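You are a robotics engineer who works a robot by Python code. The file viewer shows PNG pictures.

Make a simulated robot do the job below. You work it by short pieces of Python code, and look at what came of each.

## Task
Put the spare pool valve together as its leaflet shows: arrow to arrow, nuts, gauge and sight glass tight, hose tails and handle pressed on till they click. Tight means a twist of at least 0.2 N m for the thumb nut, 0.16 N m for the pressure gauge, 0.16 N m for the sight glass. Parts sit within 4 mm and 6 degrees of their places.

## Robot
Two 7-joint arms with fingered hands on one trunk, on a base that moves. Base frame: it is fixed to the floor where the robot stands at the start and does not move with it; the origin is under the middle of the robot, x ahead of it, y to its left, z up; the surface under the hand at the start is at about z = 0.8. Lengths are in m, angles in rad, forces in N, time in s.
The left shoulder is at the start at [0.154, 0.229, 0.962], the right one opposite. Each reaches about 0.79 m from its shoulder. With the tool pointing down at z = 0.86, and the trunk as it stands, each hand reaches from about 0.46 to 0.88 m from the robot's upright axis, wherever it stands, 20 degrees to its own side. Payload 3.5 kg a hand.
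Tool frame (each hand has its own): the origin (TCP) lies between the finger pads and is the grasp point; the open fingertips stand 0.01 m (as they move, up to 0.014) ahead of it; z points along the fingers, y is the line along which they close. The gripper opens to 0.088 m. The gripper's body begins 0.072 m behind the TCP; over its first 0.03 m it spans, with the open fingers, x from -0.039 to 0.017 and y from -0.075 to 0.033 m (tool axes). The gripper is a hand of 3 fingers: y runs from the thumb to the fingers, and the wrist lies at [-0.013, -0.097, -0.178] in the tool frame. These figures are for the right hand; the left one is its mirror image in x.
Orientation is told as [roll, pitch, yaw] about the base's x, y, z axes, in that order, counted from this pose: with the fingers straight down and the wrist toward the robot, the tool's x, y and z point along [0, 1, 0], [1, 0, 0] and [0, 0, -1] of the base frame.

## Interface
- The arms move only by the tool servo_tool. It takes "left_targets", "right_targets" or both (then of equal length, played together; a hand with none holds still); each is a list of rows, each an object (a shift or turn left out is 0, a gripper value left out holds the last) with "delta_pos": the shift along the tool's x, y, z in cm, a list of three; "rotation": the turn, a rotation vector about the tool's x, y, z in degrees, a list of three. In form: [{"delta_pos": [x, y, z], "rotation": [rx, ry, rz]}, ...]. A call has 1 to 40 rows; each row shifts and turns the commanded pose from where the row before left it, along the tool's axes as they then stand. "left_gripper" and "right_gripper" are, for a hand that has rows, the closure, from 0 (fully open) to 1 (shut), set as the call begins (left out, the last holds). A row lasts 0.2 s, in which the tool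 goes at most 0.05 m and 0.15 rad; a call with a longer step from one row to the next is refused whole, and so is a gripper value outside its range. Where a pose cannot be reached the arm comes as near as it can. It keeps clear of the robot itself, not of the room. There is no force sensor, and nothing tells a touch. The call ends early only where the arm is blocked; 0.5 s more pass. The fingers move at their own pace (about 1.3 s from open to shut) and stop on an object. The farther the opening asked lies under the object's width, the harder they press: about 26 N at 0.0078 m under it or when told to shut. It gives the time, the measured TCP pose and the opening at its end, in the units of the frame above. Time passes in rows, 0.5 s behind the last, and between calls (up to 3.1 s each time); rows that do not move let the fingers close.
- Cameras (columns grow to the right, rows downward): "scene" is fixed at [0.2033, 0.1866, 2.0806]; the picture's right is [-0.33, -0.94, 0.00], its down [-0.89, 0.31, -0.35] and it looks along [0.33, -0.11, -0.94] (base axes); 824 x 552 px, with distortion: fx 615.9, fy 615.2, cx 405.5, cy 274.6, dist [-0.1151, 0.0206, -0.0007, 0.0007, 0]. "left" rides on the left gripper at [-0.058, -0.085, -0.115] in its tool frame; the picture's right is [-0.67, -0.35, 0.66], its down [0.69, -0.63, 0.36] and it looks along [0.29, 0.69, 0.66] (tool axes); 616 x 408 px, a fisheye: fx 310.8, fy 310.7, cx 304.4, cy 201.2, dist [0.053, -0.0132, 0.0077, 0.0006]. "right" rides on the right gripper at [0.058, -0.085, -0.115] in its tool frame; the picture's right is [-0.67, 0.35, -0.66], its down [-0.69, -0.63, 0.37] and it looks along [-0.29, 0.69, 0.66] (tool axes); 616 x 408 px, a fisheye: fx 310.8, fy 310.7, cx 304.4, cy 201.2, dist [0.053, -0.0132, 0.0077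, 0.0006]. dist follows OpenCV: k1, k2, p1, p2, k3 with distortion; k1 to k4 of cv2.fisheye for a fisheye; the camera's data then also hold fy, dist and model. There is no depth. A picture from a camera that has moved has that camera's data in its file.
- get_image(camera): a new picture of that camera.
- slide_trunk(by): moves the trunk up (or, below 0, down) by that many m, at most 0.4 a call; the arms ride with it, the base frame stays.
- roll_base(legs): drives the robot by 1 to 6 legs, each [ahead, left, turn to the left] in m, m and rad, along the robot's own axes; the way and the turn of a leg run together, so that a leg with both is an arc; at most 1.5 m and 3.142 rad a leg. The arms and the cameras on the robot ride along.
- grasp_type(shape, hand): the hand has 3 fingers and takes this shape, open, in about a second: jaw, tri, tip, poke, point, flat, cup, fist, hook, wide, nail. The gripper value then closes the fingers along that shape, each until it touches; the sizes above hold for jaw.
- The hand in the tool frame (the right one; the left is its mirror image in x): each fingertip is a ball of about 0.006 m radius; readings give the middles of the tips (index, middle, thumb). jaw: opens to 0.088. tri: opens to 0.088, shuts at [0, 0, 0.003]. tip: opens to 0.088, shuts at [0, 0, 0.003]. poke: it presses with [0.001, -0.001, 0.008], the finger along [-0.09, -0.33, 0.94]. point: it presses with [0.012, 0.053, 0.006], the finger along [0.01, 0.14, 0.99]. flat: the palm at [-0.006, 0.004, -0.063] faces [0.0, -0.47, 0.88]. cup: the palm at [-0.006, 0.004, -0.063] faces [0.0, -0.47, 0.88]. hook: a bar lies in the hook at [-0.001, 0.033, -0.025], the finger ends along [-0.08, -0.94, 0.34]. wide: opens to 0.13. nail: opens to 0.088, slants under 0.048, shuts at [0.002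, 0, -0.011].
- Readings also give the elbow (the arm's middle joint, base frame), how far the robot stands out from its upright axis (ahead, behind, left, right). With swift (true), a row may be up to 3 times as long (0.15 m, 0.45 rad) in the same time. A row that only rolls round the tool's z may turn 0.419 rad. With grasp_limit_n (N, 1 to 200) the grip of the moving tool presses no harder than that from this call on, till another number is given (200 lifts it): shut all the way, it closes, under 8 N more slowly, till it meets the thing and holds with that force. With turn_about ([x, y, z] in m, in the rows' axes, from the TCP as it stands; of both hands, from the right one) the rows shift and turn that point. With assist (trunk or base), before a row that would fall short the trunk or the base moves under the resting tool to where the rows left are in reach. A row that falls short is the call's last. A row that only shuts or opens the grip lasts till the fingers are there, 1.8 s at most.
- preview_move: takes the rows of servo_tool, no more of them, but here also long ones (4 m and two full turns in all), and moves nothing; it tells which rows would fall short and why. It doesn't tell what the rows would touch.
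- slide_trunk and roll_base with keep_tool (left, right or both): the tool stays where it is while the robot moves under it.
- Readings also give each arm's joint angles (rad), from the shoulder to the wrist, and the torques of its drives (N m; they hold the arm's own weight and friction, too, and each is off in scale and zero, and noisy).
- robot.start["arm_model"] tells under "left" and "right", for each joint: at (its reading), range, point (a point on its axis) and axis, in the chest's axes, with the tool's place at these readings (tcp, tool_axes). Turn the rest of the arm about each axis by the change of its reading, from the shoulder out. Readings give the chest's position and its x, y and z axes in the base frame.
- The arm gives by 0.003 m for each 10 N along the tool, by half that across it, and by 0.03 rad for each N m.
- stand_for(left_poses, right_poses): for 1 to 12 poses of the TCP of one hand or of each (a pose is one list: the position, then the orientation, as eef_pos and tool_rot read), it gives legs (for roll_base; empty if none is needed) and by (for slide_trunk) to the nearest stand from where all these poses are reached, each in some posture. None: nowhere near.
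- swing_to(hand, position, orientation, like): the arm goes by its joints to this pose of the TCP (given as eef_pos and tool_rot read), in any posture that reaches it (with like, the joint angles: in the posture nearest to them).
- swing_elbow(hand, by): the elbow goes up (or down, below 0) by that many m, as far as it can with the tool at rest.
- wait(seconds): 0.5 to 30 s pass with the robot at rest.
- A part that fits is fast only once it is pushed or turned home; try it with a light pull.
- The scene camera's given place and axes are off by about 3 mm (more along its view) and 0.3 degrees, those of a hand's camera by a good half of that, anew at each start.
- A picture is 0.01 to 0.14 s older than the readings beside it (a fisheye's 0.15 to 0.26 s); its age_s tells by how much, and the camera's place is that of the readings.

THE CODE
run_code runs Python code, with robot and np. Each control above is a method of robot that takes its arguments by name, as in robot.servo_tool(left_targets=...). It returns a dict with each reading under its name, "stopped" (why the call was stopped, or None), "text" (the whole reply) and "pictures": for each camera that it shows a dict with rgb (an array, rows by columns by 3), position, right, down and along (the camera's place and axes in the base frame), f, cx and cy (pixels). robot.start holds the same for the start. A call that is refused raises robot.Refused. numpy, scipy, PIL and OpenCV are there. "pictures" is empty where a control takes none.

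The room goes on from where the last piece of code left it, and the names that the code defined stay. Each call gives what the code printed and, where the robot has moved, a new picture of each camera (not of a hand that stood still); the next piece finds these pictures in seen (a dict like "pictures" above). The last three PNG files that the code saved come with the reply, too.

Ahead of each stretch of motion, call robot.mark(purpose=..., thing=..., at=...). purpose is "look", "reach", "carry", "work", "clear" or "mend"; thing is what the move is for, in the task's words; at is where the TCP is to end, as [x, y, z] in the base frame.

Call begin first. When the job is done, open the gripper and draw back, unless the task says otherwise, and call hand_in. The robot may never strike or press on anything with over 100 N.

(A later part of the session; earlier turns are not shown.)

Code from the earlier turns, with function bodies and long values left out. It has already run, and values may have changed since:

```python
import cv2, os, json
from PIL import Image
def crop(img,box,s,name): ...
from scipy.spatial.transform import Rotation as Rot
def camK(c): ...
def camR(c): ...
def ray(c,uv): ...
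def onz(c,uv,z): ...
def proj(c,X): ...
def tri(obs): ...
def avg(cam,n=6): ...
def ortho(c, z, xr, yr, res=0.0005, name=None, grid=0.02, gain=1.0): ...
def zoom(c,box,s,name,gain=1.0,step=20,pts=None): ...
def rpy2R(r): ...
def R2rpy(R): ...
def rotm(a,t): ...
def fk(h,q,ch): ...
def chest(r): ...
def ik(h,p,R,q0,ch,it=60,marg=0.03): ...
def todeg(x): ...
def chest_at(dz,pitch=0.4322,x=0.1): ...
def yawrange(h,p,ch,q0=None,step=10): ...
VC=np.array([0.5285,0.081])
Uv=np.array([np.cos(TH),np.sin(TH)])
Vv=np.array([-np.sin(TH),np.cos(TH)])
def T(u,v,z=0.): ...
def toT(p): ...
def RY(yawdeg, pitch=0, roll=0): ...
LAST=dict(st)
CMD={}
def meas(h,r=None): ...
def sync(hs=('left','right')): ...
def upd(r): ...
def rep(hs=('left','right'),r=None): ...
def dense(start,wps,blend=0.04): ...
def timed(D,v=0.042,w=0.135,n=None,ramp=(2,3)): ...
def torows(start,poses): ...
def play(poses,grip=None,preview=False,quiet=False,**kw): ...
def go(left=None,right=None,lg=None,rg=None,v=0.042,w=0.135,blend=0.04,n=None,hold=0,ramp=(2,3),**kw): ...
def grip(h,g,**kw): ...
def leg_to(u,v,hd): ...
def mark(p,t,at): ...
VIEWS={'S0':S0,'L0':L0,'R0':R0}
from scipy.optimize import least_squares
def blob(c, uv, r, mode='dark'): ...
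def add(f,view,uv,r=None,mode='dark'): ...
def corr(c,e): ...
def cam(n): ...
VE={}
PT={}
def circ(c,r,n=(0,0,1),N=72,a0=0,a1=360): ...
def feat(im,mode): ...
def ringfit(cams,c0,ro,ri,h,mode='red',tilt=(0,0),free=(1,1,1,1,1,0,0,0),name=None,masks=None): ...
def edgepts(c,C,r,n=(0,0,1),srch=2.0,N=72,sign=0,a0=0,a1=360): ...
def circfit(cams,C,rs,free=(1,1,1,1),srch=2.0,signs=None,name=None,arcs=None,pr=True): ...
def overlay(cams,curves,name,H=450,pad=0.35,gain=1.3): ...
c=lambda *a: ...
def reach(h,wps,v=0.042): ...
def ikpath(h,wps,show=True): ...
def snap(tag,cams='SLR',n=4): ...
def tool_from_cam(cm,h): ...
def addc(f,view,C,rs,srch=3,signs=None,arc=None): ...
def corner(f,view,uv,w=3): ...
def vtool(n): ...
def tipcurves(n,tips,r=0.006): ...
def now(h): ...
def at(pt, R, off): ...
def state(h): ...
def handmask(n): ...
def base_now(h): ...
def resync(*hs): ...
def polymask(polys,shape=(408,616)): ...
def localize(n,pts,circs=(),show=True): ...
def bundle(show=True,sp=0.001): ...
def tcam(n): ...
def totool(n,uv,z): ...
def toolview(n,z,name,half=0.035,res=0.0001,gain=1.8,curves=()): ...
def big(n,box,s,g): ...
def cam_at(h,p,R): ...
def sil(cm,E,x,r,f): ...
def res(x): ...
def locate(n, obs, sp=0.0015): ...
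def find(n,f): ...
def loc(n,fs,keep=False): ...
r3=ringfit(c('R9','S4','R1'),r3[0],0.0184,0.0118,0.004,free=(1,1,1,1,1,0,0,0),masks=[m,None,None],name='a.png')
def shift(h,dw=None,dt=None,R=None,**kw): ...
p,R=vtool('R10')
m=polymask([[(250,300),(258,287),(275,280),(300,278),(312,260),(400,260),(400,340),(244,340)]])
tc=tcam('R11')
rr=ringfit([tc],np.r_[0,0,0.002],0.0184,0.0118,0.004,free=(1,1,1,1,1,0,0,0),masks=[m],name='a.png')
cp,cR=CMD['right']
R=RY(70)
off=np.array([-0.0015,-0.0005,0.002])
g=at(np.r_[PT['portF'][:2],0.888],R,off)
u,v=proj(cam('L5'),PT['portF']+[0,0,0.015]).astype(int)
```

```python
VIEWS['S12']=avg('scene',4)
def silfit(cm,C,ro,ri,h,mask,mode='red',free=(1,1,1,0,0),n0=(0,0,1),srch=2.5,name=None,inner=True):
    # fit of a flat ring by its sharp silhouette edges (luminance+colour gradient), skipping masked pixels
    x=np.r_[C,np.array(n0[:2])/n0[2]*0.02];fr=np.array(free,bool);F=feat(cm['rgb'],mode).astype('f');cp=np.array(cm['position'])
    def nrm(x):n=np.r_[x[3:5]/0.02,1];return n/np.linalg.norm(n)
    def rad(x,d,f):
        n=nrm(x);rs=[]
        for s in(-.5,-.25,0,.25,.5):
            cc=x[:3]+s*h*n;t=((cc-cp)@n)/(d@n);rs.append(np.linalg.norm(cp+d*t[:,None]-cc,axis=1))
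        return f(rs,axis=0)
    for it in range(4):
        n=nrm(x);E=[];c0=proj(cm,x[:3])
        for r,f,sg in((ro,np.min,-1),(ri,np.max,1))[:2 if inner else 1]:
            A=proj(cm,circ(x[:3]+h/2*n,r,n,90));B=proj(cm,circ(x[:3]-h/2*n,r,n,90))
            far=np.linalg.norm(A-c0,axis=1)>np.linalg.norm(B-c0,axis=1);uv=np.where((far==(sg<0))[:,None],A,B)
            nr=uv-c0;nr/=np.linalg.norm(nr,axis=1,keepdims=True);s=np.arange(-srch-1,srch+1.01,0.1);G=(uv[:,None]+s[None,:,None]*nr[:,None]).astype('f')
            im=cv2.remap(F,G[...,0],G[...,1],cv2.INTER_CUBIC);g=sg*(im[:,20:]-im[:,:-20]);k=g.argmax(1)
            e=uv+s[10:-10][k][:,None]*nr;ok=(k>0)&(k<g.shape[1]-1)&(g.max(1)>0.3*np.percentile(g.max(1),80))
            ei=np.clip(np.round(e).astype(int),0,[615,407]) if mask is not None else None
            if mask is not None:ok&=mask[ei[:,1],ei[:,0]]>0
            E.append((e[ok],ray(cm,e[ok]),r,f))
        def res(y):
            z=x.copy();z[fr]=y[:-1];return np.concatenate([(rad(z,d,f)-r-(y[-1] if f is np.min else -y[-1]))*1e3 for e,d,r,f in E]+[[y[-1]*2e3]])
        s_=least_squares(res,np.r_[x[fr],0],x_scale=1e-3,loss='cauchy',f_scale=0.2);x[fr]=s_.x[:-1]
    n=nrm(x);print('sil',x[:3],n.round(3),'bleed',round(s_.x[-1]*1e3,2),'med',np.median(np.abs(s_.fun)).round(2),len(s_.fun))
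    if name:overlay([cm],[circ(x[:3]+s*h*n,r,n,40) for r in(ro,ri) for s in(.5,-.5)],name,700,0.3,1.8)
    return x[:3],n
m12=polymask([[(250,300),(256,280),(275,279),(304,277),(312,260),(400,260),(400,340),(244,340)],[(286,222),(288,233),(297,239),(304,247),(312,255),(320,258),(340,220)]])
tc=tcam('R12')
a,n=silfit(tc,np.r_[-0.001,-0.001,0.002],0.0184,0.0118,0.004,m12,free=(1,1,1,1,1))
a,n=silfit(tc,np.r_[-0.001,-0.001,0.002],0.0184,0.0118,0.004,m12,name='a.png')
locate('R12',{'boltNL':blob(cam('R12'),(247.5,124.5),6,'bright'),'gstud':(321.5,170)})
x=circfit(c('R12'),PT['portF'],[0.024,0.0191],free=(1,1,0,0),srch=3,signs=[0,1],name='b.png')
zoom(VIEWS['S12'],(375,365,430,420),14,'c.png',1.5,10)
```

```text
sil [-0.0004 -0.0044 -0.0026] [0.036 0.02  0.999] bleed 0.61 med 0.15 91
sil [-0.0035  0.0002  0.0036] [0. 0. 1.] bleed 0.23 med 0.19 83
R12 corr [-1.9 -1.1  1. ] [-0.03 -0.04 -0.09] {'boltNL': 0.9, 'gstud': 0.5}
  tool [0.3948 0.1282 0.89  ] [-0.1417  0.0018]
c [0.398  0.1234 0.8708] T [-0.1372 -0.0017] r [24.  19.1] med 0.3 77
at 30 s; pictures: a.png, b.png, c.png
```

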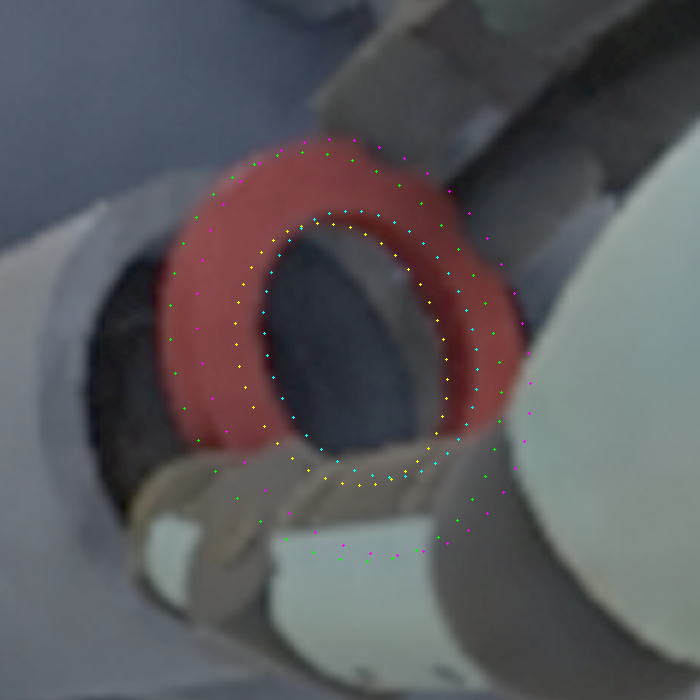

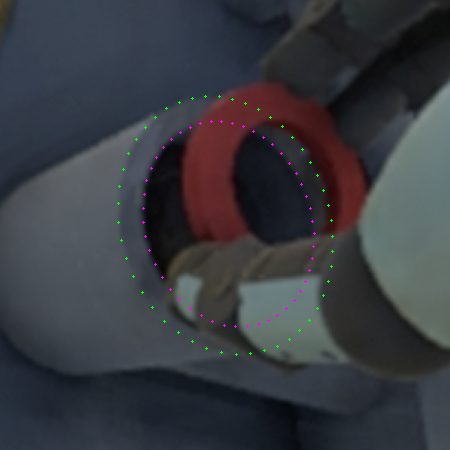

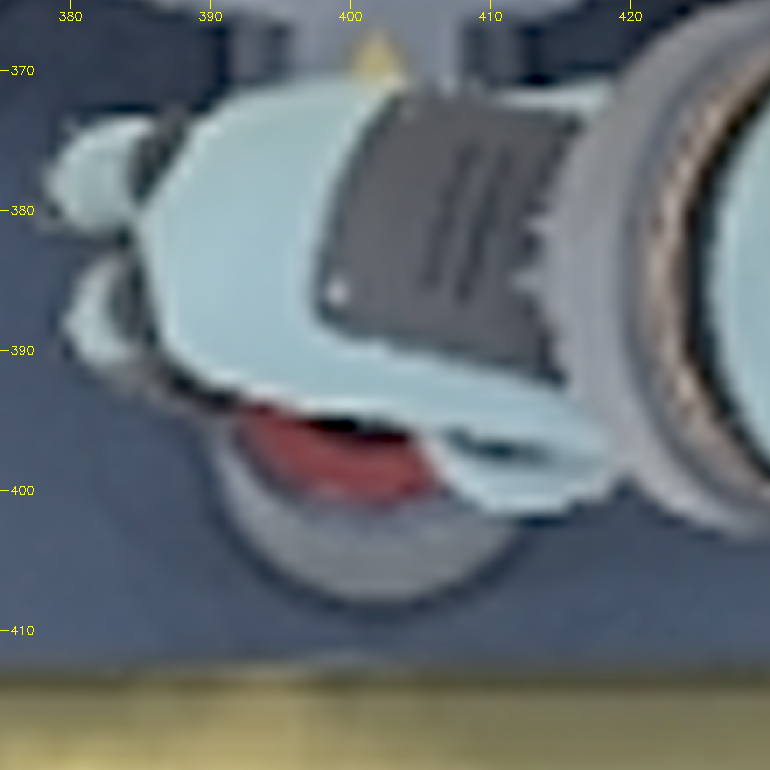

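```python
off=np.array([-0.0028,-0.0009,0.0021]);port=np.r_[0.398,0.1234,0.8708]
p,R=vtool('R12');d=port-(p+R@off);print(d)
shift('right',dw=np.r_[d[:2],0.882-p[2]],v=0.005)
snap('13','SLR')
locate('R13',{'boltNL':find('R13','boltNL'),'gstud':blob(cam('R13'),proj(cam('R13'),PT['gstud']-[0,0,0.004]),6,'yellow')-(blob(cam('R12'),(319,172),6,'yellow')-np.array([321.5,170]))})
x=circfit(c('R13'),PT['portF'],[0.024,0.0191],free=(1,1,0,0),srch=3,signs=[0,1])
p,R=vtool('R13');print('ring-port',(p+R@off-x[:3])*1e3,LAST['right_fingertips'])
overlay(c('R13','S13'),[circ(x[:3],0.024),circ(x[:3],0.0191),circ(p+R@off+[0,0,0.002],0.0184)],'a.png',700,0.3,1.8)
```

```text
[ 0.0016 -0.0023 -0.0171]
t 31.6 stopped None
right p [0.3976 0.1245 0.8839] T [-0.1379 -0.0008] rpyT [ 0.2  0.1 70. ] dev mm [0.8 0.2 0.4] deg [ 0.04 -0.02 -0.06] w 0.028
   q [ 1.443  0.572 -0.988  1.953  1.574 -1.461  0.789] elb [0.2289, -0.2142, 0.9956] tau [13.73, 2.71, 8.61, 0.86, -0.2, 0.31, -0.06]
R13 corr [-0.7 -2.9  0.3] [ 0.02 -0.02 -0.09] {'boltNL': 0.6, 'gstud': 0.8}
  tool [0.3972 0.1258 0.883 ] [-0.1387  0.0003]
c [0.3979 0.1231 0.8708] T [-0.1373 -0.002 ] r [24.  19.1] med 0.31 77
ring-port [ 0.9539  0.2293 10.0495] [[0.0054, 0.0206, 0.0025], [-0.0088, 0.0209, 0.0039], [-0.0004, -0.0234, 0.0031]]
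at 32 s; pictures: scene, right, a.png
```

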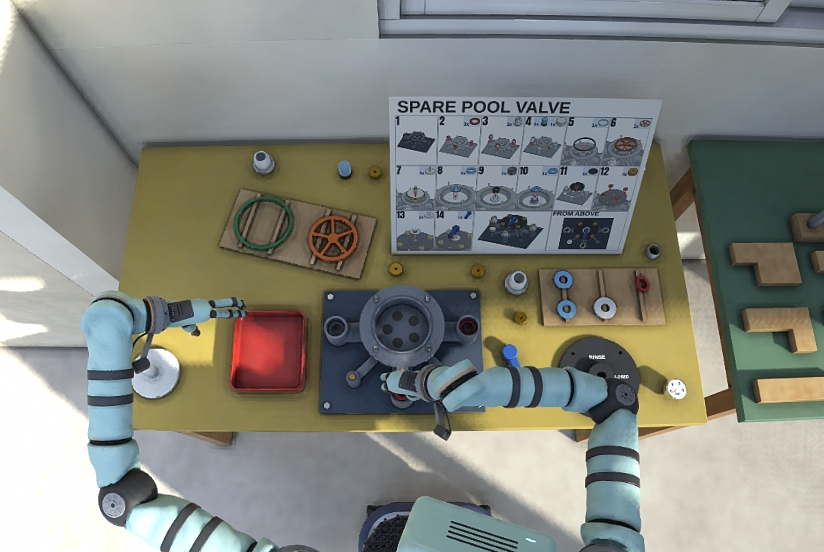

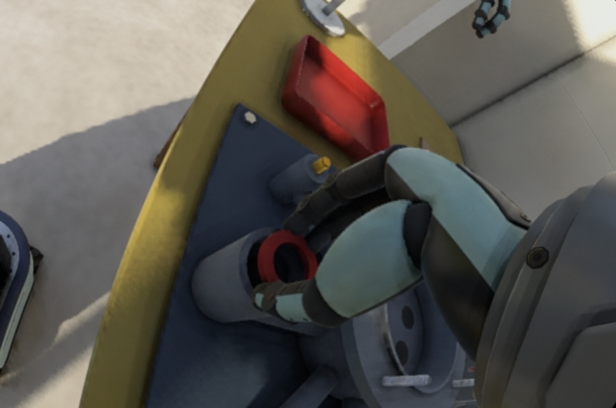

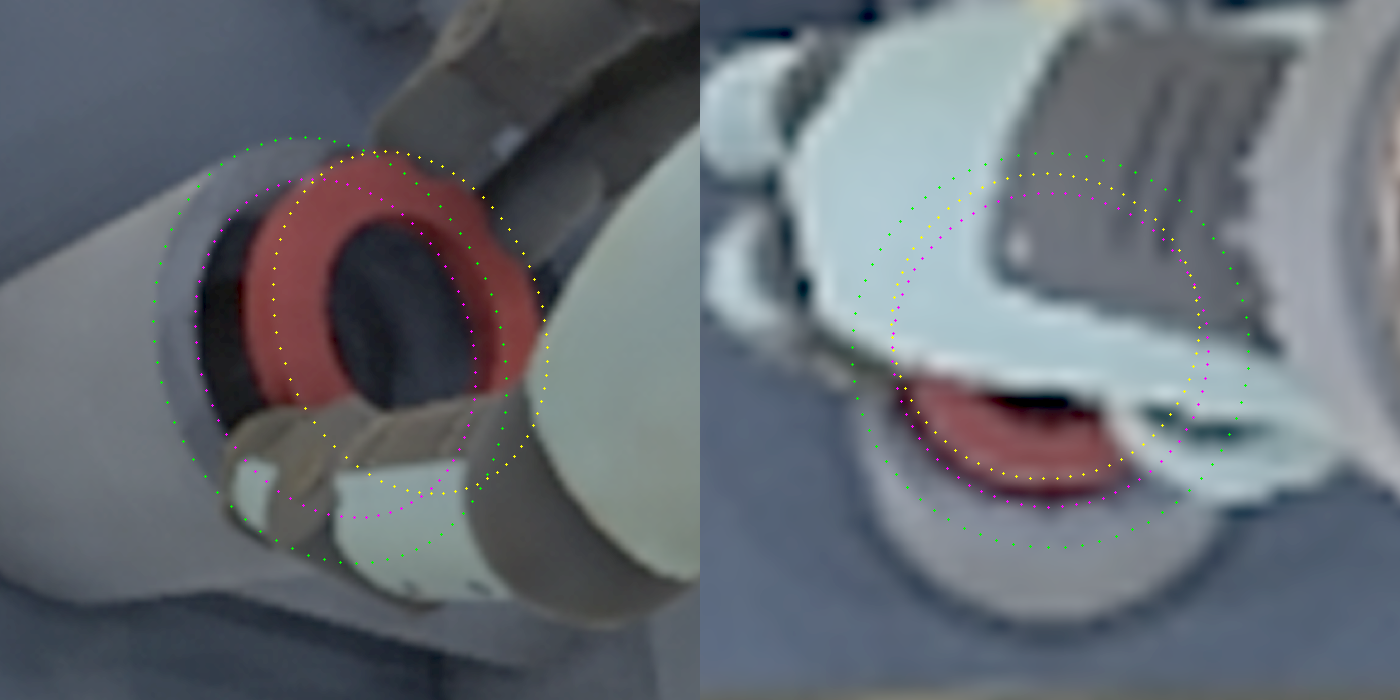

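```python
shift('right',dw=[-0.0004,-0.0002,-0.0042],v=0.004)
snap('14','R');Image.fromarray(big('R14',(205,195,345,335),5,2.)).save('a.png');print(LAST['right_fingertips'])
mark('clear','red sealing ring',CMD['right'][0]+[0,0,0.04])
grip('right',0.45,grasp_limit_n=20)
snap('15','SR');Image.fromarray(big('R15',(205,195,345,335),5,2.5)).save('b.png')
zoom(VIEWS['S15'],(375,365,430,420),14,'c.png',1.5,10)
```

```text
t 32.4 stopped None
right p [0.3972 0.1249 0.8808] T [-0.1384 -0.0005] rpyT [ 0.1  0.1 70. ] dev mm [-0.1  1.4  1.8] deg [ 0.06 -0.05  0.  ] w 0.0283
   q [ 1.438  0.569 -0.991  1.95   1.566 -1.456  0.784] elb [0.2281, -0.21, 0.99] tau [12.38, 3.35, 7.41, 1.07, -0.06, 0.03, -0.08]
[[0.0054, 0.0206, 0.0025], [-0.0092, 0.0205, 0.0037], [-0.0004, -0.0234, 0.0031]]
t 33.8 stopped None
right p [0.3975 0.1246 0.8798] T [-0.1381 -0.0007] rpyT [ 0.2  0.2 70. ] dev mm [0.2 1.1 0.8] deg [0.01 0.07 0.  ] w 0.0512
   q [ 1.436  0.569 -0.991  1.95   1.564 -1.456  0.784] elb [0.2303, -0.2132, 0.9937] tau [14.06, 3.13, 8.94, 0.91, -0.13, 0.23, -0.05]
tips [[0.0054, 0.0302, 0.0037], [-0.0084, 0.031, 0.0034], [0.0, -0.0312, 0.0028]]
at 34 s; pictures: scene, right, a.png, b.png, c.png
```

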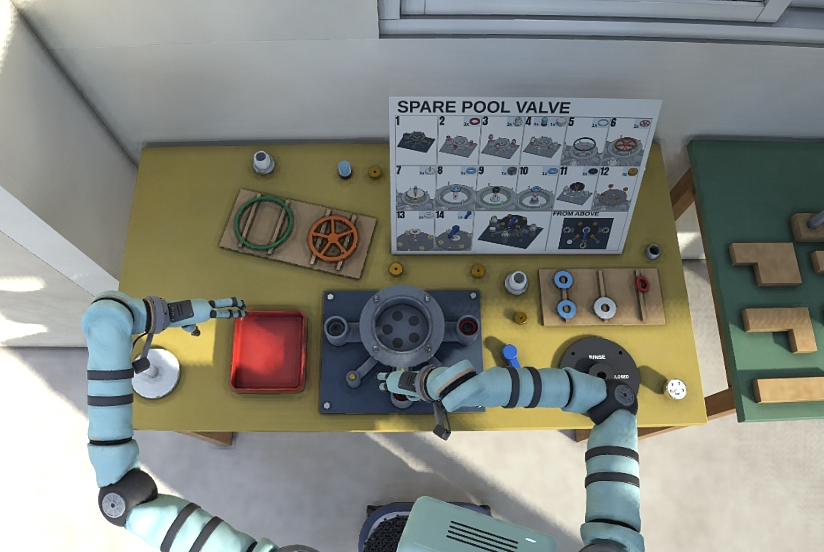

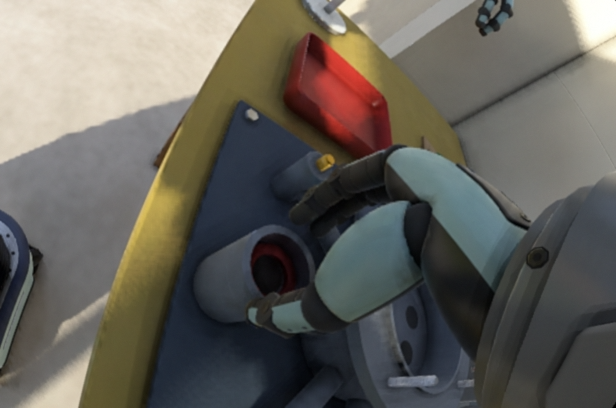

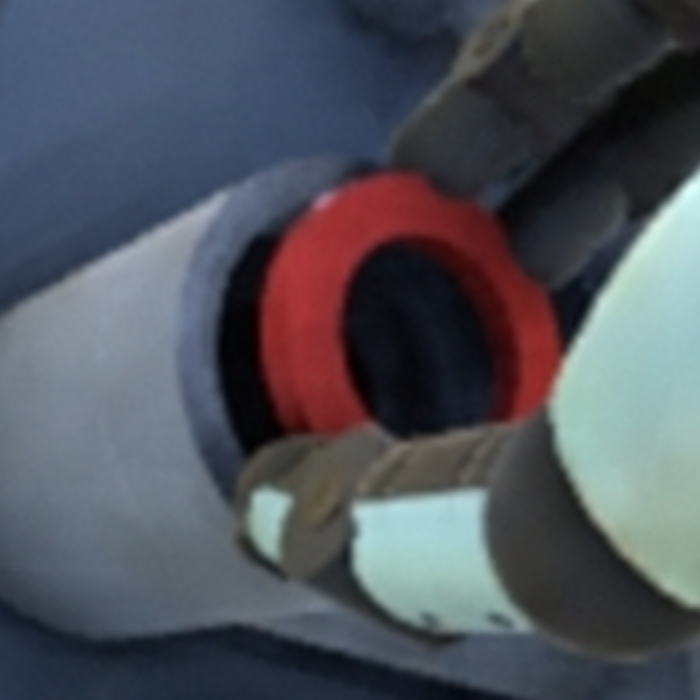

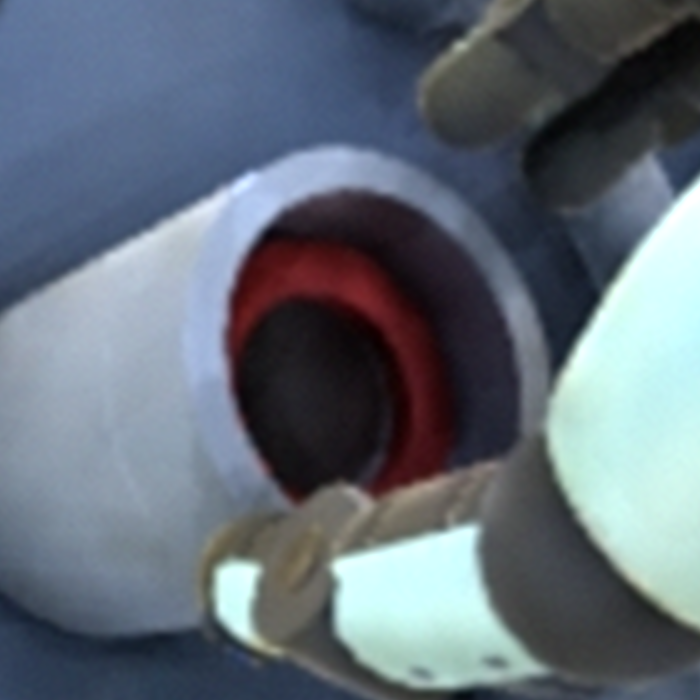

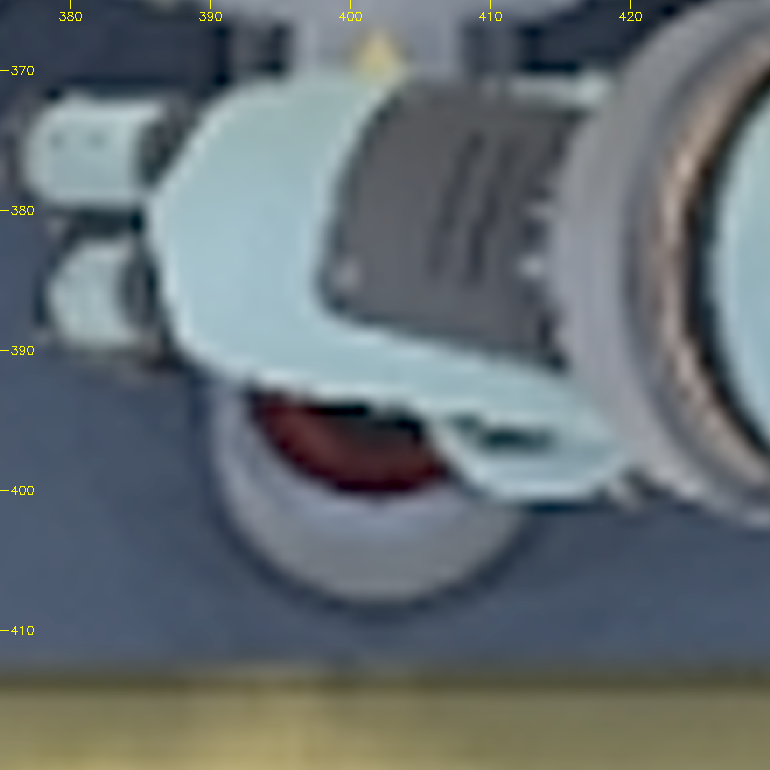

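```python
r2=ringfit(c('S1','S15','R0','R1'),T(0.1,-0.533,0.816),0.0184,0.0115,0.004,tilt=(-0.15,-0.45),name='b.png')
zoom(VIEWS['R9'],(180,230,360,370),7,'a.png',1.2,10)
for nm,o in{'cardNR':[('R9',(186,362.5)),('R1',(273,305)),('S1',(664.7,324))],'cardFR':[('R9',(356.5,348.5)),('R1',(308.3,255.5)),('S1',(656.7,268))],'cardNL':[('R9',(218,25.5)),('R1',(152.5,203)),('S1',(543.7,325)),('R0',(73.5,274)),('L1',(590,133))]}.items():
    X,r=tri([(cam(v),p) for v,p in o]);print(nm,X,toT(X),np.round(r,1).tolist())
ortho(cam('R9'),0.816,(0.36,0.48),(-0.5,-0.38),0.00015,'c.png',0.01,1.2)
```

```text
c [ 0.4515 -0.456   0.8174] T [ 0.0992 -0.5333] tilt u,v [ -0.2 -24.5] ro,ri,h [18.4 11.5  4. ] rms 0.147
cardNR [ 0.3609 -0.4734  0.7821] [ 0.019  -0.5789  0.7821] [[-0.4, -1.4], [3.2, 4.6], [-3.9, -1.7]]
cardFR [ 0.4742 -0.5104  0.8089] [ 0.1382 -0.5776  0.8089] [[-1.9, -0.5], [0.7, -0.5], [0.2, 0.1]]
cardNL [ 0.4395 -0.2138  0.806 ] [ 0.0102 -0.3078  0.806 ] [[-0.0, 0.5], [0.9, -0.5], [-0.1, 0.5], [-0.2, -0.5], [0.3, 0.1]]
at 34 s; pictures: b.png, a.png, c.png
```

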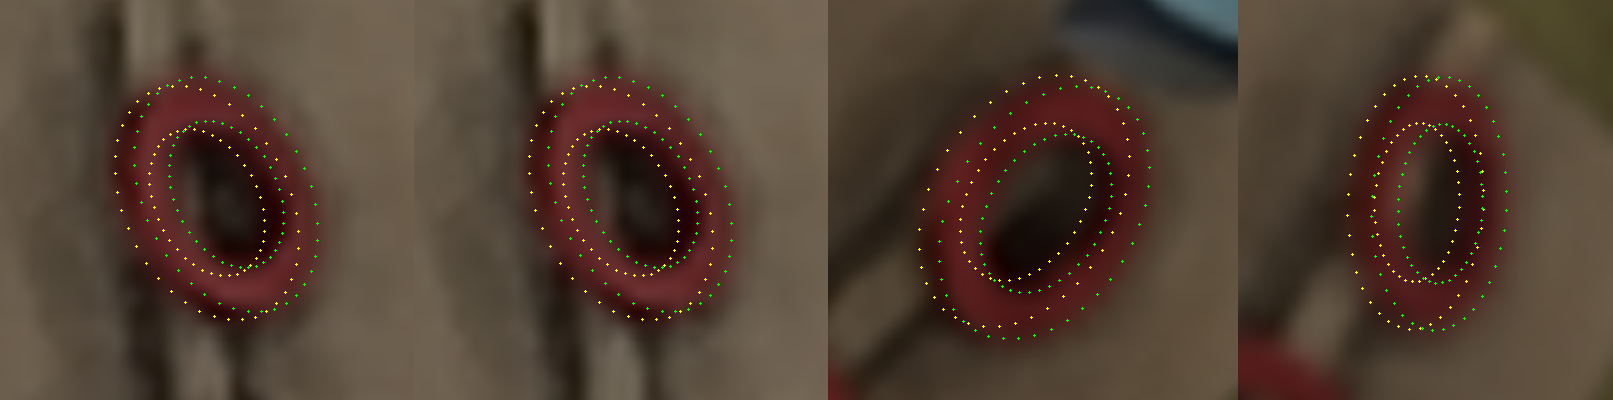

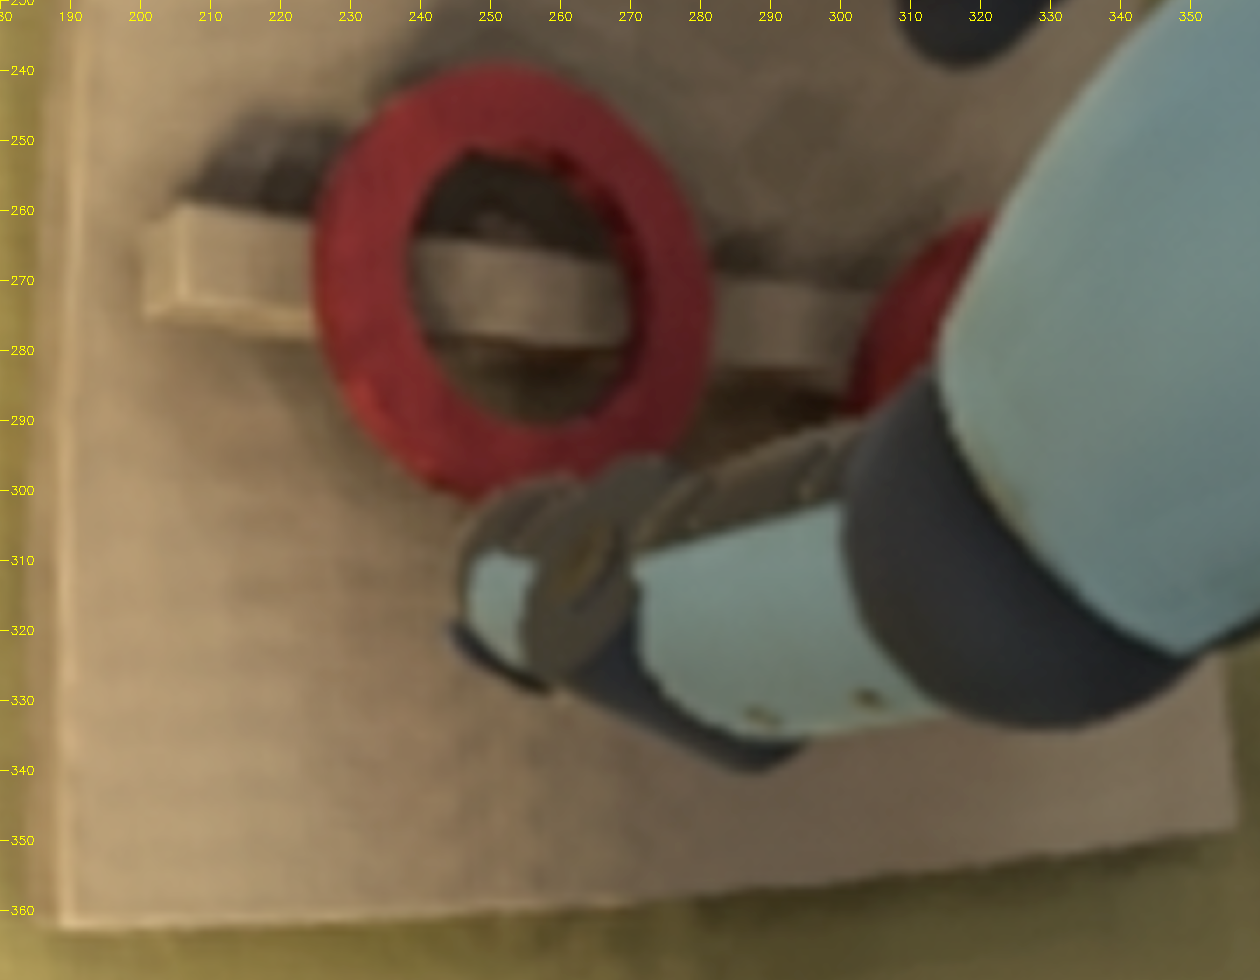

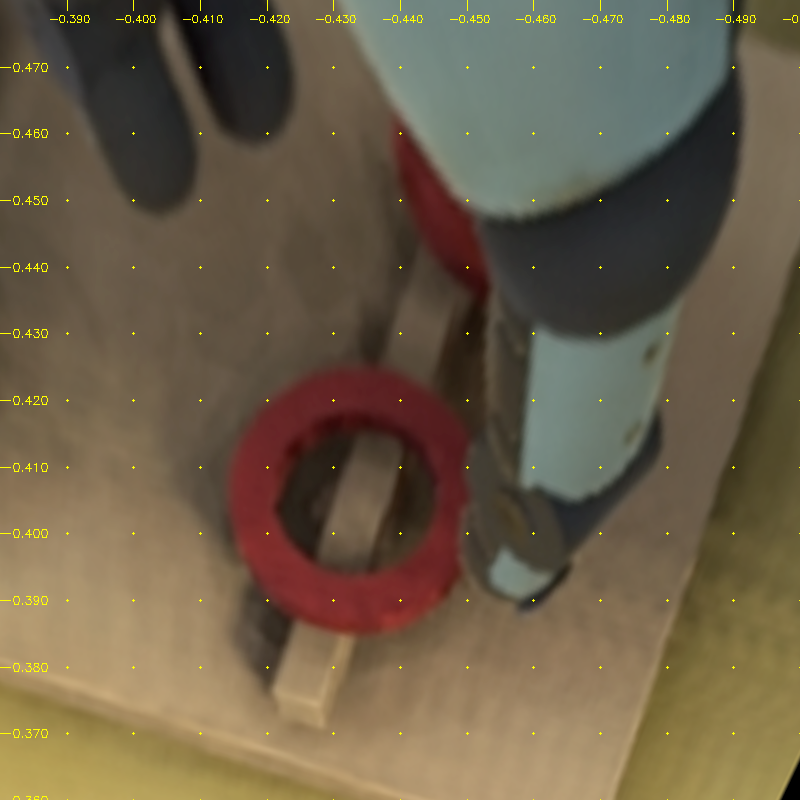

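```python
U3=np.r_[Uv,0];V3=np.r_[Vv,0];Z3=np.array([0,0,1.])
Rt=Rot.from_rotvec(U3*np.radians(24.5)).as_matrix();print(toT(np.r_[VC,0]+Rt@Z3))
Rg=Rt@RY(13);g=at(r2[0],Rg,[0.0,0.0,0.0038]);nn=Rt@Z3
resync('right');cp,cR=CMD['right']
wps=[(cp+[0,0,0.06],None),(g+nn*0.09,Rg),(g+nn*0.03,Rg),(g,Rg)]
ikpath('right',wps);reach('right',wps)
ikpath('right',wps+[(g+[0,0,0.08],Rg),(T(-0.004,0.1326,0.95),RY(35)),(T(-0.004,0.1326,0.88),RY(35))])
```

```text
[-0.     -0.4147  0.91  ]
[-0.138 -0.001  0.94 ] e 0.0001 [ 1.56  0.59 -0.94  1.92  1.72 -1.51  0.81] elb [-0.18 -0.37  1.03]
[ 0.099 -0.572  0.903] e 0.0285 [ 1.5   0.96 -0.27  0.06  2.   -1.64 -0.32] elb [-0.23 -0.48  1.08]
[ 0.099 -0.547  0.848] e 0.0082 [ 1.42  0.88  0.39  0.06  1.36 -1.52 -0.42] elb [-0.23 -0.48  1.05]
[ 0.099 -0.535  0.821] e 0.0043 [ 1.35  0.82  0.6   0.13  1.17 -1.5  -0.43] elb [-0.23 -0.48  1.03]
right hand would fall short: row 6 (row 6: the arm is stretched; short by 0.01 m and 0.017 rad; the last pose is in reach with the trunk moved by -0.1 m; with assist the robot looks for a place from which the rows are in reach)
[-0.138 -0.001  0.94 ] e 0.0001 [ 1.56  0.59 -0.94  1.92  1.72 -1.51  0.81] elb [-0.18 -0.37  1.03]
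[ 0.099 -0.572  0.903] e 0.0285 [ 1.5   0.96 -0.27  0.06  2.   -1.64 -0.32] elb [-0.23 -0.48  1.08]
[ 0.099 -0.547  0.848] e 0.0082 [ 1.42  0.88  0.39  0.06  1.36 -1.52 -0.42] elb [-0.23 -0.48  1.05]
[ 0.099 -0.535  0.821] e 0.0043 [ 1.35  0.82  0.6   0.13  1.17 -1.5  -0.43] elb [-0.23 -0.48  1.03]
[ 0.099 -0.535  0.901] e 0.0018 [ 1.52  0.9   0.58  0.06  1.13 -1.6  -0.31] elb [-0.23 -0.48  1.08]
[-0.004  0.133  0.95 ] e 0.0319 [ 2.12 -0.32  0.03  0.06  0.66 -1.33  0.54] elb [-0.26 -0.1   1.13]
[-0.004  0.133  0.88 ] e 0.0335 [ 1.98 -0.36  0.01  0.06  0.54 -1.19  0.5 ] elb [-0.26 -0.1   1.09]
at 34 s; pictures: scene
```

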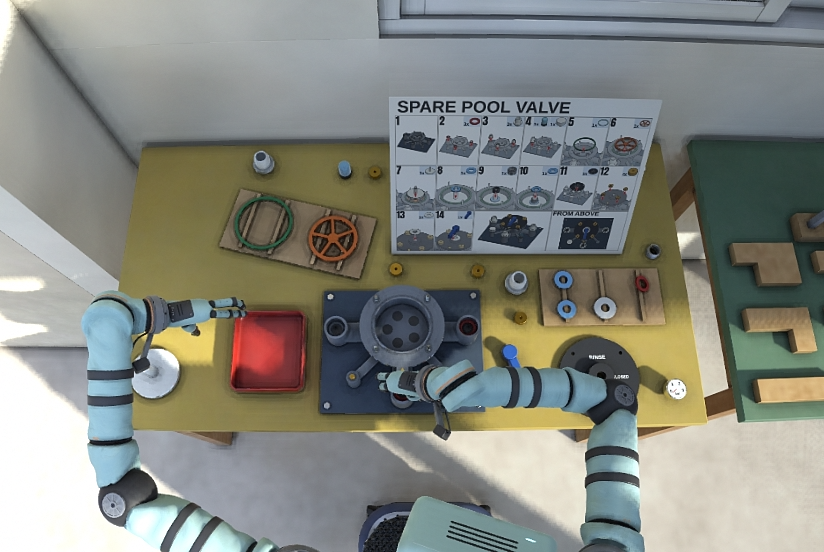

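```python
mark('reach','red sealing ring',g)
go(right=[(cp+[0,0,0.06],None),(g+nn*0.08-0.065*U3,Rg)],rg=0.49)
r=upd(robot.roll_base(legs=[leg_to(-0.515,-0.08,0)]));print(r['robot x, y, heading'],r['stopped']);sync()
resync('right')
go(right=[(g+nn*0.022,Rg)],v=0.025)
snap('16','SLR')
zoom(VIEWS['R16'],(100,0,460,408),3.2,'b.png',1.4)
```

```text
t 38.3 stopped None
right p [ 0.3815 -0.4674  0.8931] T [ 0.0366 -0.5666] rpyT [24.1 -5.3 11.9] dev mm [ 2.7  0.6 -0.5] deg [0.12 0.01 0.03] w 0.0449
   q [ 0.958  1.267 -0.356  0.911  2.327 -1.436 -0.021] elb [0.0358, -0.356, 1.0156] tau [11.85, 11.66, 7.15, 1.68, 0.24, 0.33, 0.0]
[0.0159, 0.1667, -0.327] None
t 41.3 stopped None
right p [ 0.4475 -0.4639  0.8394] T [ 0.098  -0.5421] rpyT [24.  -5.5 12. ] dev mm [-0.6  2.2 -1.4] deg [ 0.05 -0.15  0.14] w 0.0449
   q [ 0.803  1.23  -0.333  1.058  2.248 -1.253 -0.049] elb [0.0815, -0.3785, 0.988] tau [11.46, 11.59, 7.72, 1.27, 0.23, 0.21, -0.05]
at 41 s; pictures: scene, right, left, b.png
```

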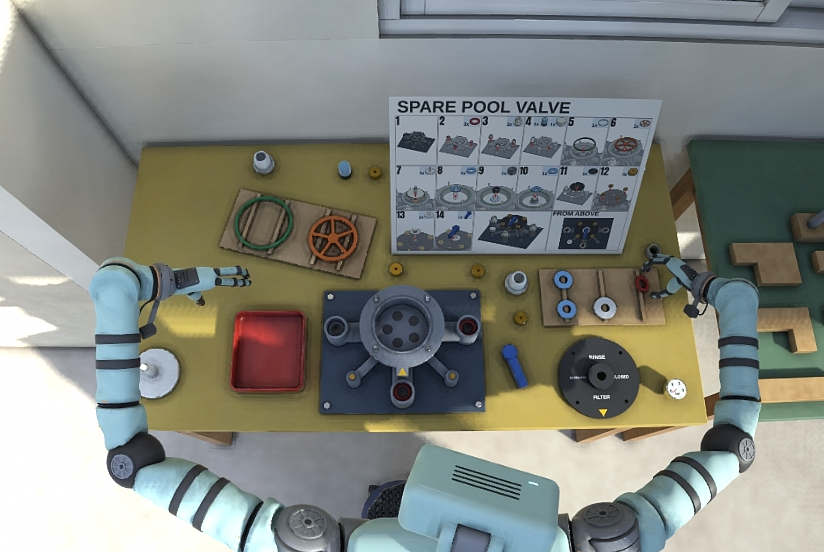

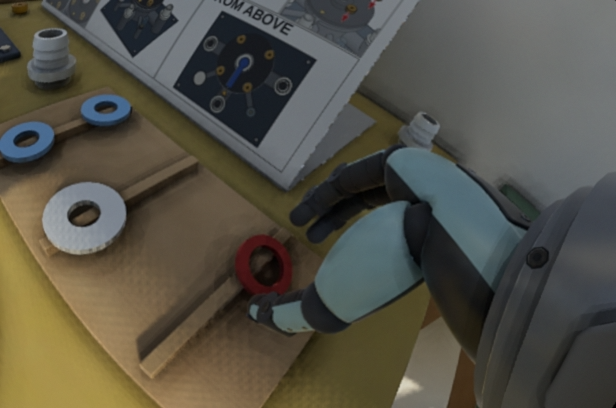

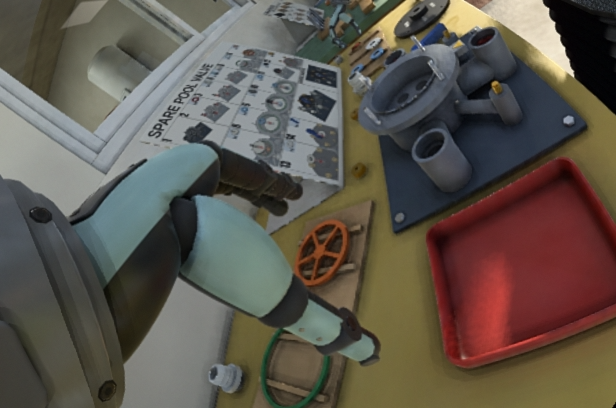

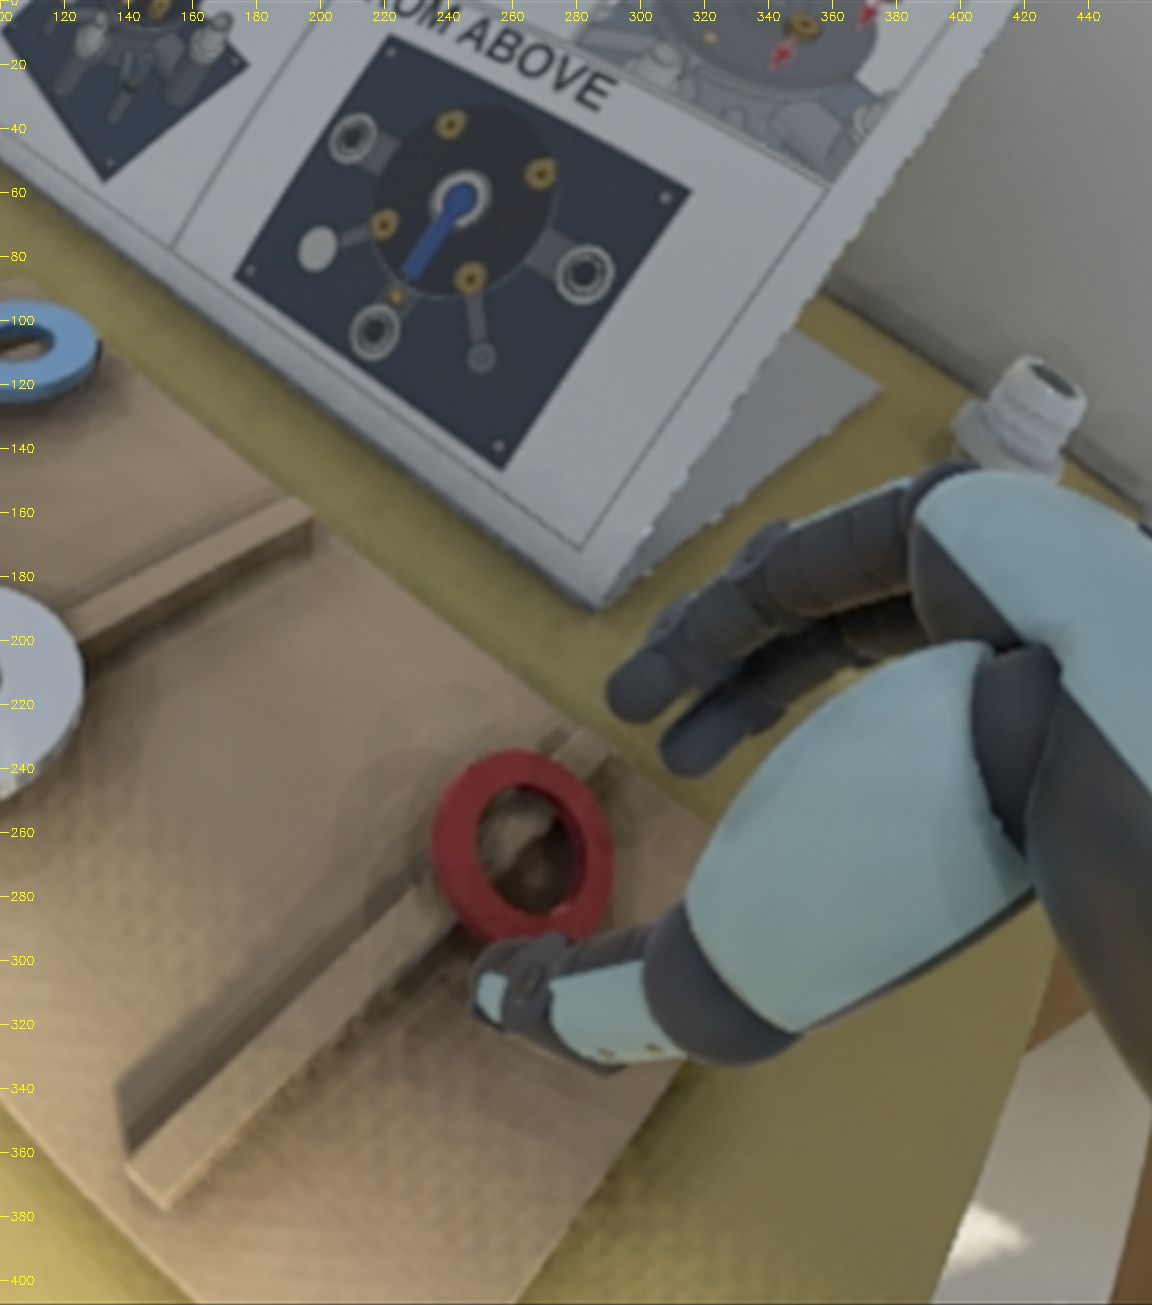

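```python
v='R16'
for i,p in enumerate([(220.5,10.5),(316.3,59.7),(172.3,86.5),(256.5,147)]):corner('fa%d'%i,v,p,4)
addc('blue1',v,PT['blue1'],[0.02],3);addc('blue2',v,PT['blue2'],[0.02],3)
add('blue1',v,(106.5,107.2));add('blue2',v,(27.5,139.3))
bundle(['fa0','fa1','fa2','fa3','blue1','blue2','portR','portL','portF','nutA','tail1'])
t3=onz(cam(v),(429,118.3),PT['tail1'][2]);print('tail3',t3,toT(t3),'stand corner',toT(onz(cam(v),(376,121),0.804)))
m=polymask([[(246,310),(252,295),(275,290),(300,286),(312,260),(400,260),(400,340),(244,340)]])
a,n=silfit(cam(v),r2[0],0.0184,0.0118,0.004,m,free=(1,1,1,1,1),n0=r2[1]);print(toT(a),np.degrees(np.arcsin([n@U3,n@V3])))
r2=ringfit(c('R16','S15','R0','R1'),r2[0],0.0184,0.0118,0.004,tilt=r2[1][:2]/r2[1][2],masks=[m,None,None,None],name='a.png')
p,R=vtool(v);print(R.T@(a-p),R.T@n,R.T@(r2[0]-p),R.T@r2[1])
print(LAST['right_fingertips'])
zoom(VIEWS[v],(0,0,160,200),6,'b.png',1.3,10)
```

```text
blue1 R16 [-0.8 -0.1  0. ] [20.1]
blue2 R16 [-0.7  0.4  0. ] [20.1]
S [ 1.9 -0.4  2.4] [0.01 0.1  0.26]
L [1.5 1.8 0.4] [-0.1   0.2   0.19]
R [ 0.9 -0.9 -4. ] [-0.08 -0.   -0.05]
L0 [-0.8  0.1  0.2] [ 0.02 -0.04  0.04] rms 0.3
L1 [ 0.9  0.9 -0.4] [-0.04  0.1   0.06] rms 0.19
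L2 [0.1 0.6 0.8] [-0.06 -0.04  0.04] rms 0.09
L5 [ 0.3 -0.9 -0.5] [ 0.03  0.07 -0.06] rms 0.14
R0 [-0.1  0.1 -0.4] [ 0.02 -0.03 -0.03] rms 0.18
R1 [-1.   0.3  0. ] [-0.04 -0.01 -0.02] rms 0.15
R16 [ 0.8 -0.6 -1.1] [0.06 0.04 0.  ] rms 0.34
R2 [-1.6 -0.9  0.7] [-0.13 -0.18  0.07] rms 0.18
R3 [ 0.5  0.8 -0.1] [ 0.01  0.04 -0.01] rms 0.09
R4 [-0.8 -0.4 -0.3] [-0.    0.03 -0.12] rms 0.14
R8 [0.4 0.4 0.8] [ 0.03 -0.01 -0.04] rms 0.07
R9 [ 2.   0.1 -0.3] [0.02 0.12 0.12] rms 0.34
nutA      [0.6671 0.0445 0.8144] [0.143  0.0099] {'L0': 0.0, 'R0': 0.3, 'L1': 0.2, 'R1': 0.1, 'L2': 0.0, 'S2': 0.2, 'L5': 0.2}
blue1     [ 0.5191 -0.2918  0.8205] [ 0.1106 -0.3561] {'S1': 0.1, 'R0': 0.1, 'R1': 0.1, 'L1': 0.2, 'R2': 0.3, 'R3': 0.1, 'R9': 0.3, 'R16': 0.8}
blue2     [ 0.4549 -0.2713  0.8203] [ 0.0432 -0.3573] {'S1': 0.1, 'R0': 0.2, 'R1': 0.0, 'L1': 0.1, 'R9': 0.1, 'R16': 0.1}
tail1     [ 0.5463 -0.1917  0.85  ] [ 0.1043 -0.2526] {'S1': 0.3, 'L0': 1.0, 'R0': 0.1, 'L1': 0.3, 'R1': 0.3, 'L5': 0.3, 'R9': 0.5}
portR     [ 0.4791 -0.0473  0.8711] [-0.0057 -0.1374] {'S2': 0.0, 'L0': 0.0, 'L1': 0.1, 'R1': 0.3, 'R4': 0.1, 'R8': 0.0}
portF     [0.3979 0.1231 0.8709] [-0.1373 -0.002 ] {'S2': 0.1, 'L1': 0.0}
fa0       [ 0.6297 -0.3264  0.892 ] [ 0.2265 -0.3535] {'R2': 0.2, 'R1': 0.3, 'R0': 0.2, 'S1': 0.7, 'L1': 0.5, 'R16': 0.2}
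fa1       [ 0.5937 -0.4289  0.8916] [ 0.2253 -0.462 ] {'R2': 0.1, 'R1': 0.4, 'R0': 0.4, 'S1': 0.2, 'R16': 0.4}
fa2       [ 0.5901 -0.3119  0.8178] [ 0.1843 -0.3524] {'R2': 0.2, 'R1': 0.1, 'R0': 0.1, 'S1': 0.3, 'L1': 0.1, 'R3': 0.1, 'R9': 1.1, 'R16': 0.5}
fa3       [ 0.5539 -0.4149  0.8179] [ 0.183  -0.4615] {'R2': 0.5, 'R1': 0.3, 'R0': 0.2, 'S1': 0.1, 'L1': 0.1, 'R3': 0.1, 'R16': 0.6}
portL     [0.5672 0.2081 0.8699] [-0.0042  0.1328] {'S2': 0.0, 'L2': 0.2, 'L5': 0.2}
tail3 [ 0.7288 -0.5795  0.85  ] [ 0.4015 -0.5614  0.85  ] stand corner [ 0.4036 -0.5037  0.804 ]
sil [ 0.4549 -0.4562  0.8137] [-0.184 -0.384  0.905] bleed 0.07 med 0.24 164
[ 0.1025 -0.5325  0.8137] [ -2.9207 -25.0119]
c [ 0.4521 -0.4562  0.8172] T [ 0.0999 -0.5333] tilt u,v [ -0.4 -24.8] ro,ri,h [18.4 11.8  4. ] rms 0.106
[-0.0017  0.0052  0.0286] [ 0.0032 -0.0531 -0.9986] [-0.0004  0.0028  0.025 ] [-0.0028 -0.0096 -0.9999]
[[0.0045, 0.028, 0.003], [-0.0092, 0.0279, 0.0033], [0.0, -0.0295, 0.0031]]
at 41 s; pictures: a.png, b.png
```

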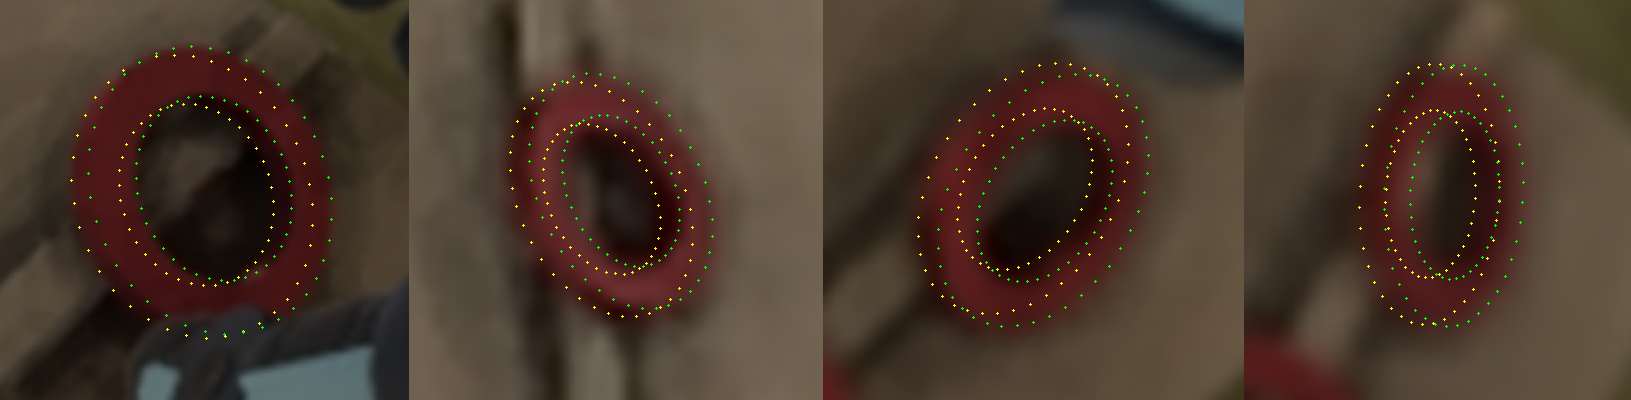

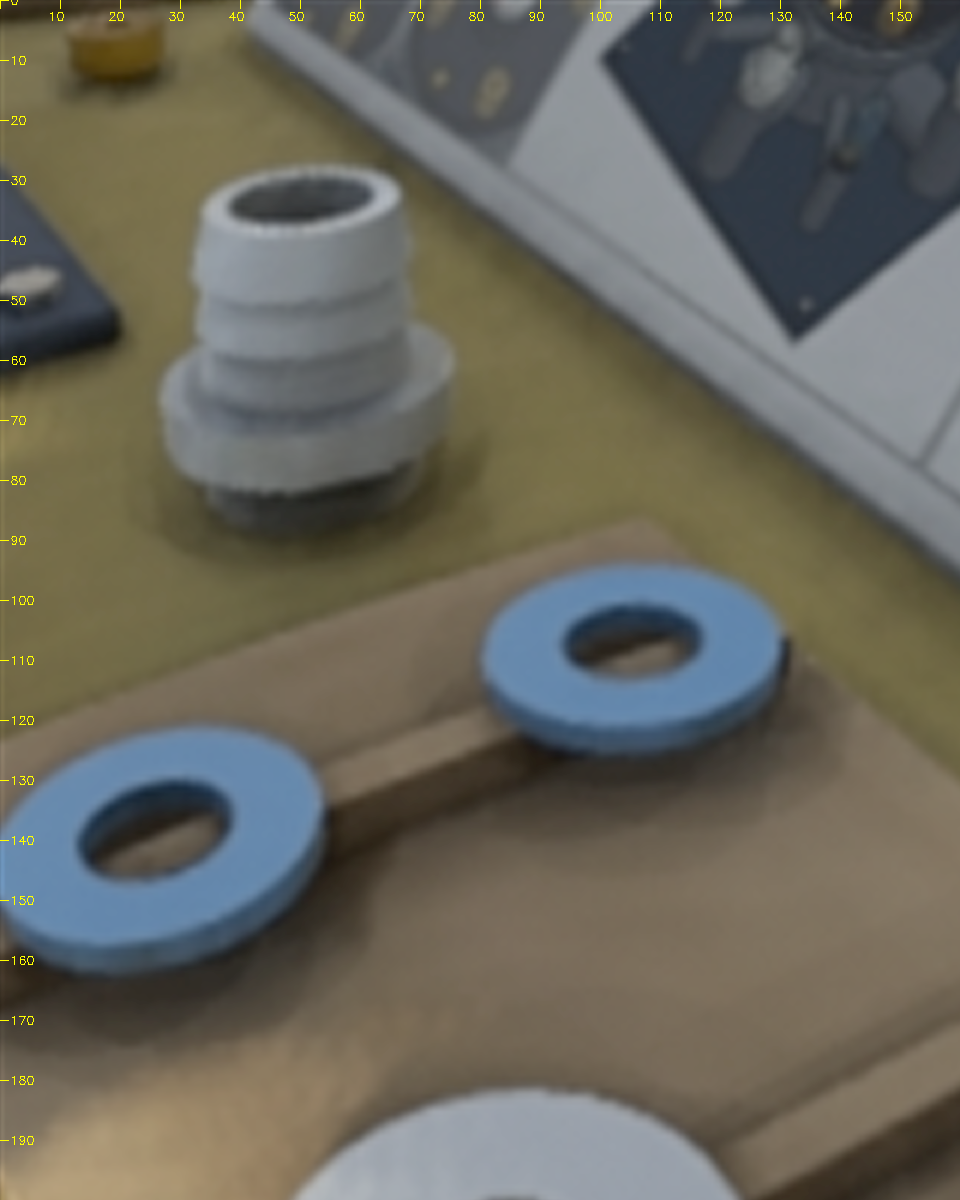

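```python
shift('right',dt=[-0.0002,0.003,0.0212],v=0.012)
snap('17','R');v='R17'
p,R=loc(v,['fa0','fa1','fa2','fa3'] if False else ['fa1','fa2','fa3'])
print(R.T@(r2[0]-p),LAST['right_fingertips'])
rr=ringfit(c(v),r2[0],0.0184,0.0118,0.004,tilt=r2[1][:2]/r2[1][2],free=(1,1,0,0,0,0,0,0),masks=[m]);print(R.T@(rr[0]-p))
Image.fromarray(big(v,(225,195,345,335),6,2.4)).save('a.png')
```

```text
t 42.6 stopped None
right p [ 0.4545 -0.4592  0.8236] T [ 0.1031 -0.5354] rpyT [23.9 -6.  11.9] dev mm [ 1.8 -2.6  3.8] deg [-0.17 -0.57 -0.12] w 0.0448
   q [ 0.799  1.194 -0.339  1.051  2.215 -1.215 -0.068] elb [0.0845, -0.3776, 0.979] tau [7.84, 8.88, 4.62, 1.75, -0.09, -0.4, -0.08]
R17 corr [-1.3 -0.3  0.3] [ 0.02 -0.07 -0.05] {'fa1': 0.3, 'fa2': 0.3, 'fa3': 0.4}
  tool [ 0.4552 -0.4584  0.8231] [ 0.1035 -0.5344]
[-0.0005 -0.0038  0.0058] [[0.0045, 0.028, 0.003], [-0.009, 0.0281, 0.0021], [0.0, -0.0295, 0.0031]]
c [ 0.4534 -0.4558  0.8172] T [ 0.1009 -0.5325] tilt u,v [ -0.4 -24.8] ro,ri,h [18.4 11.8  4. ] rms 0.069
[-0.0001 -0.0027  0.0062]
at 43 s; pictures: scene, right, a.png
```

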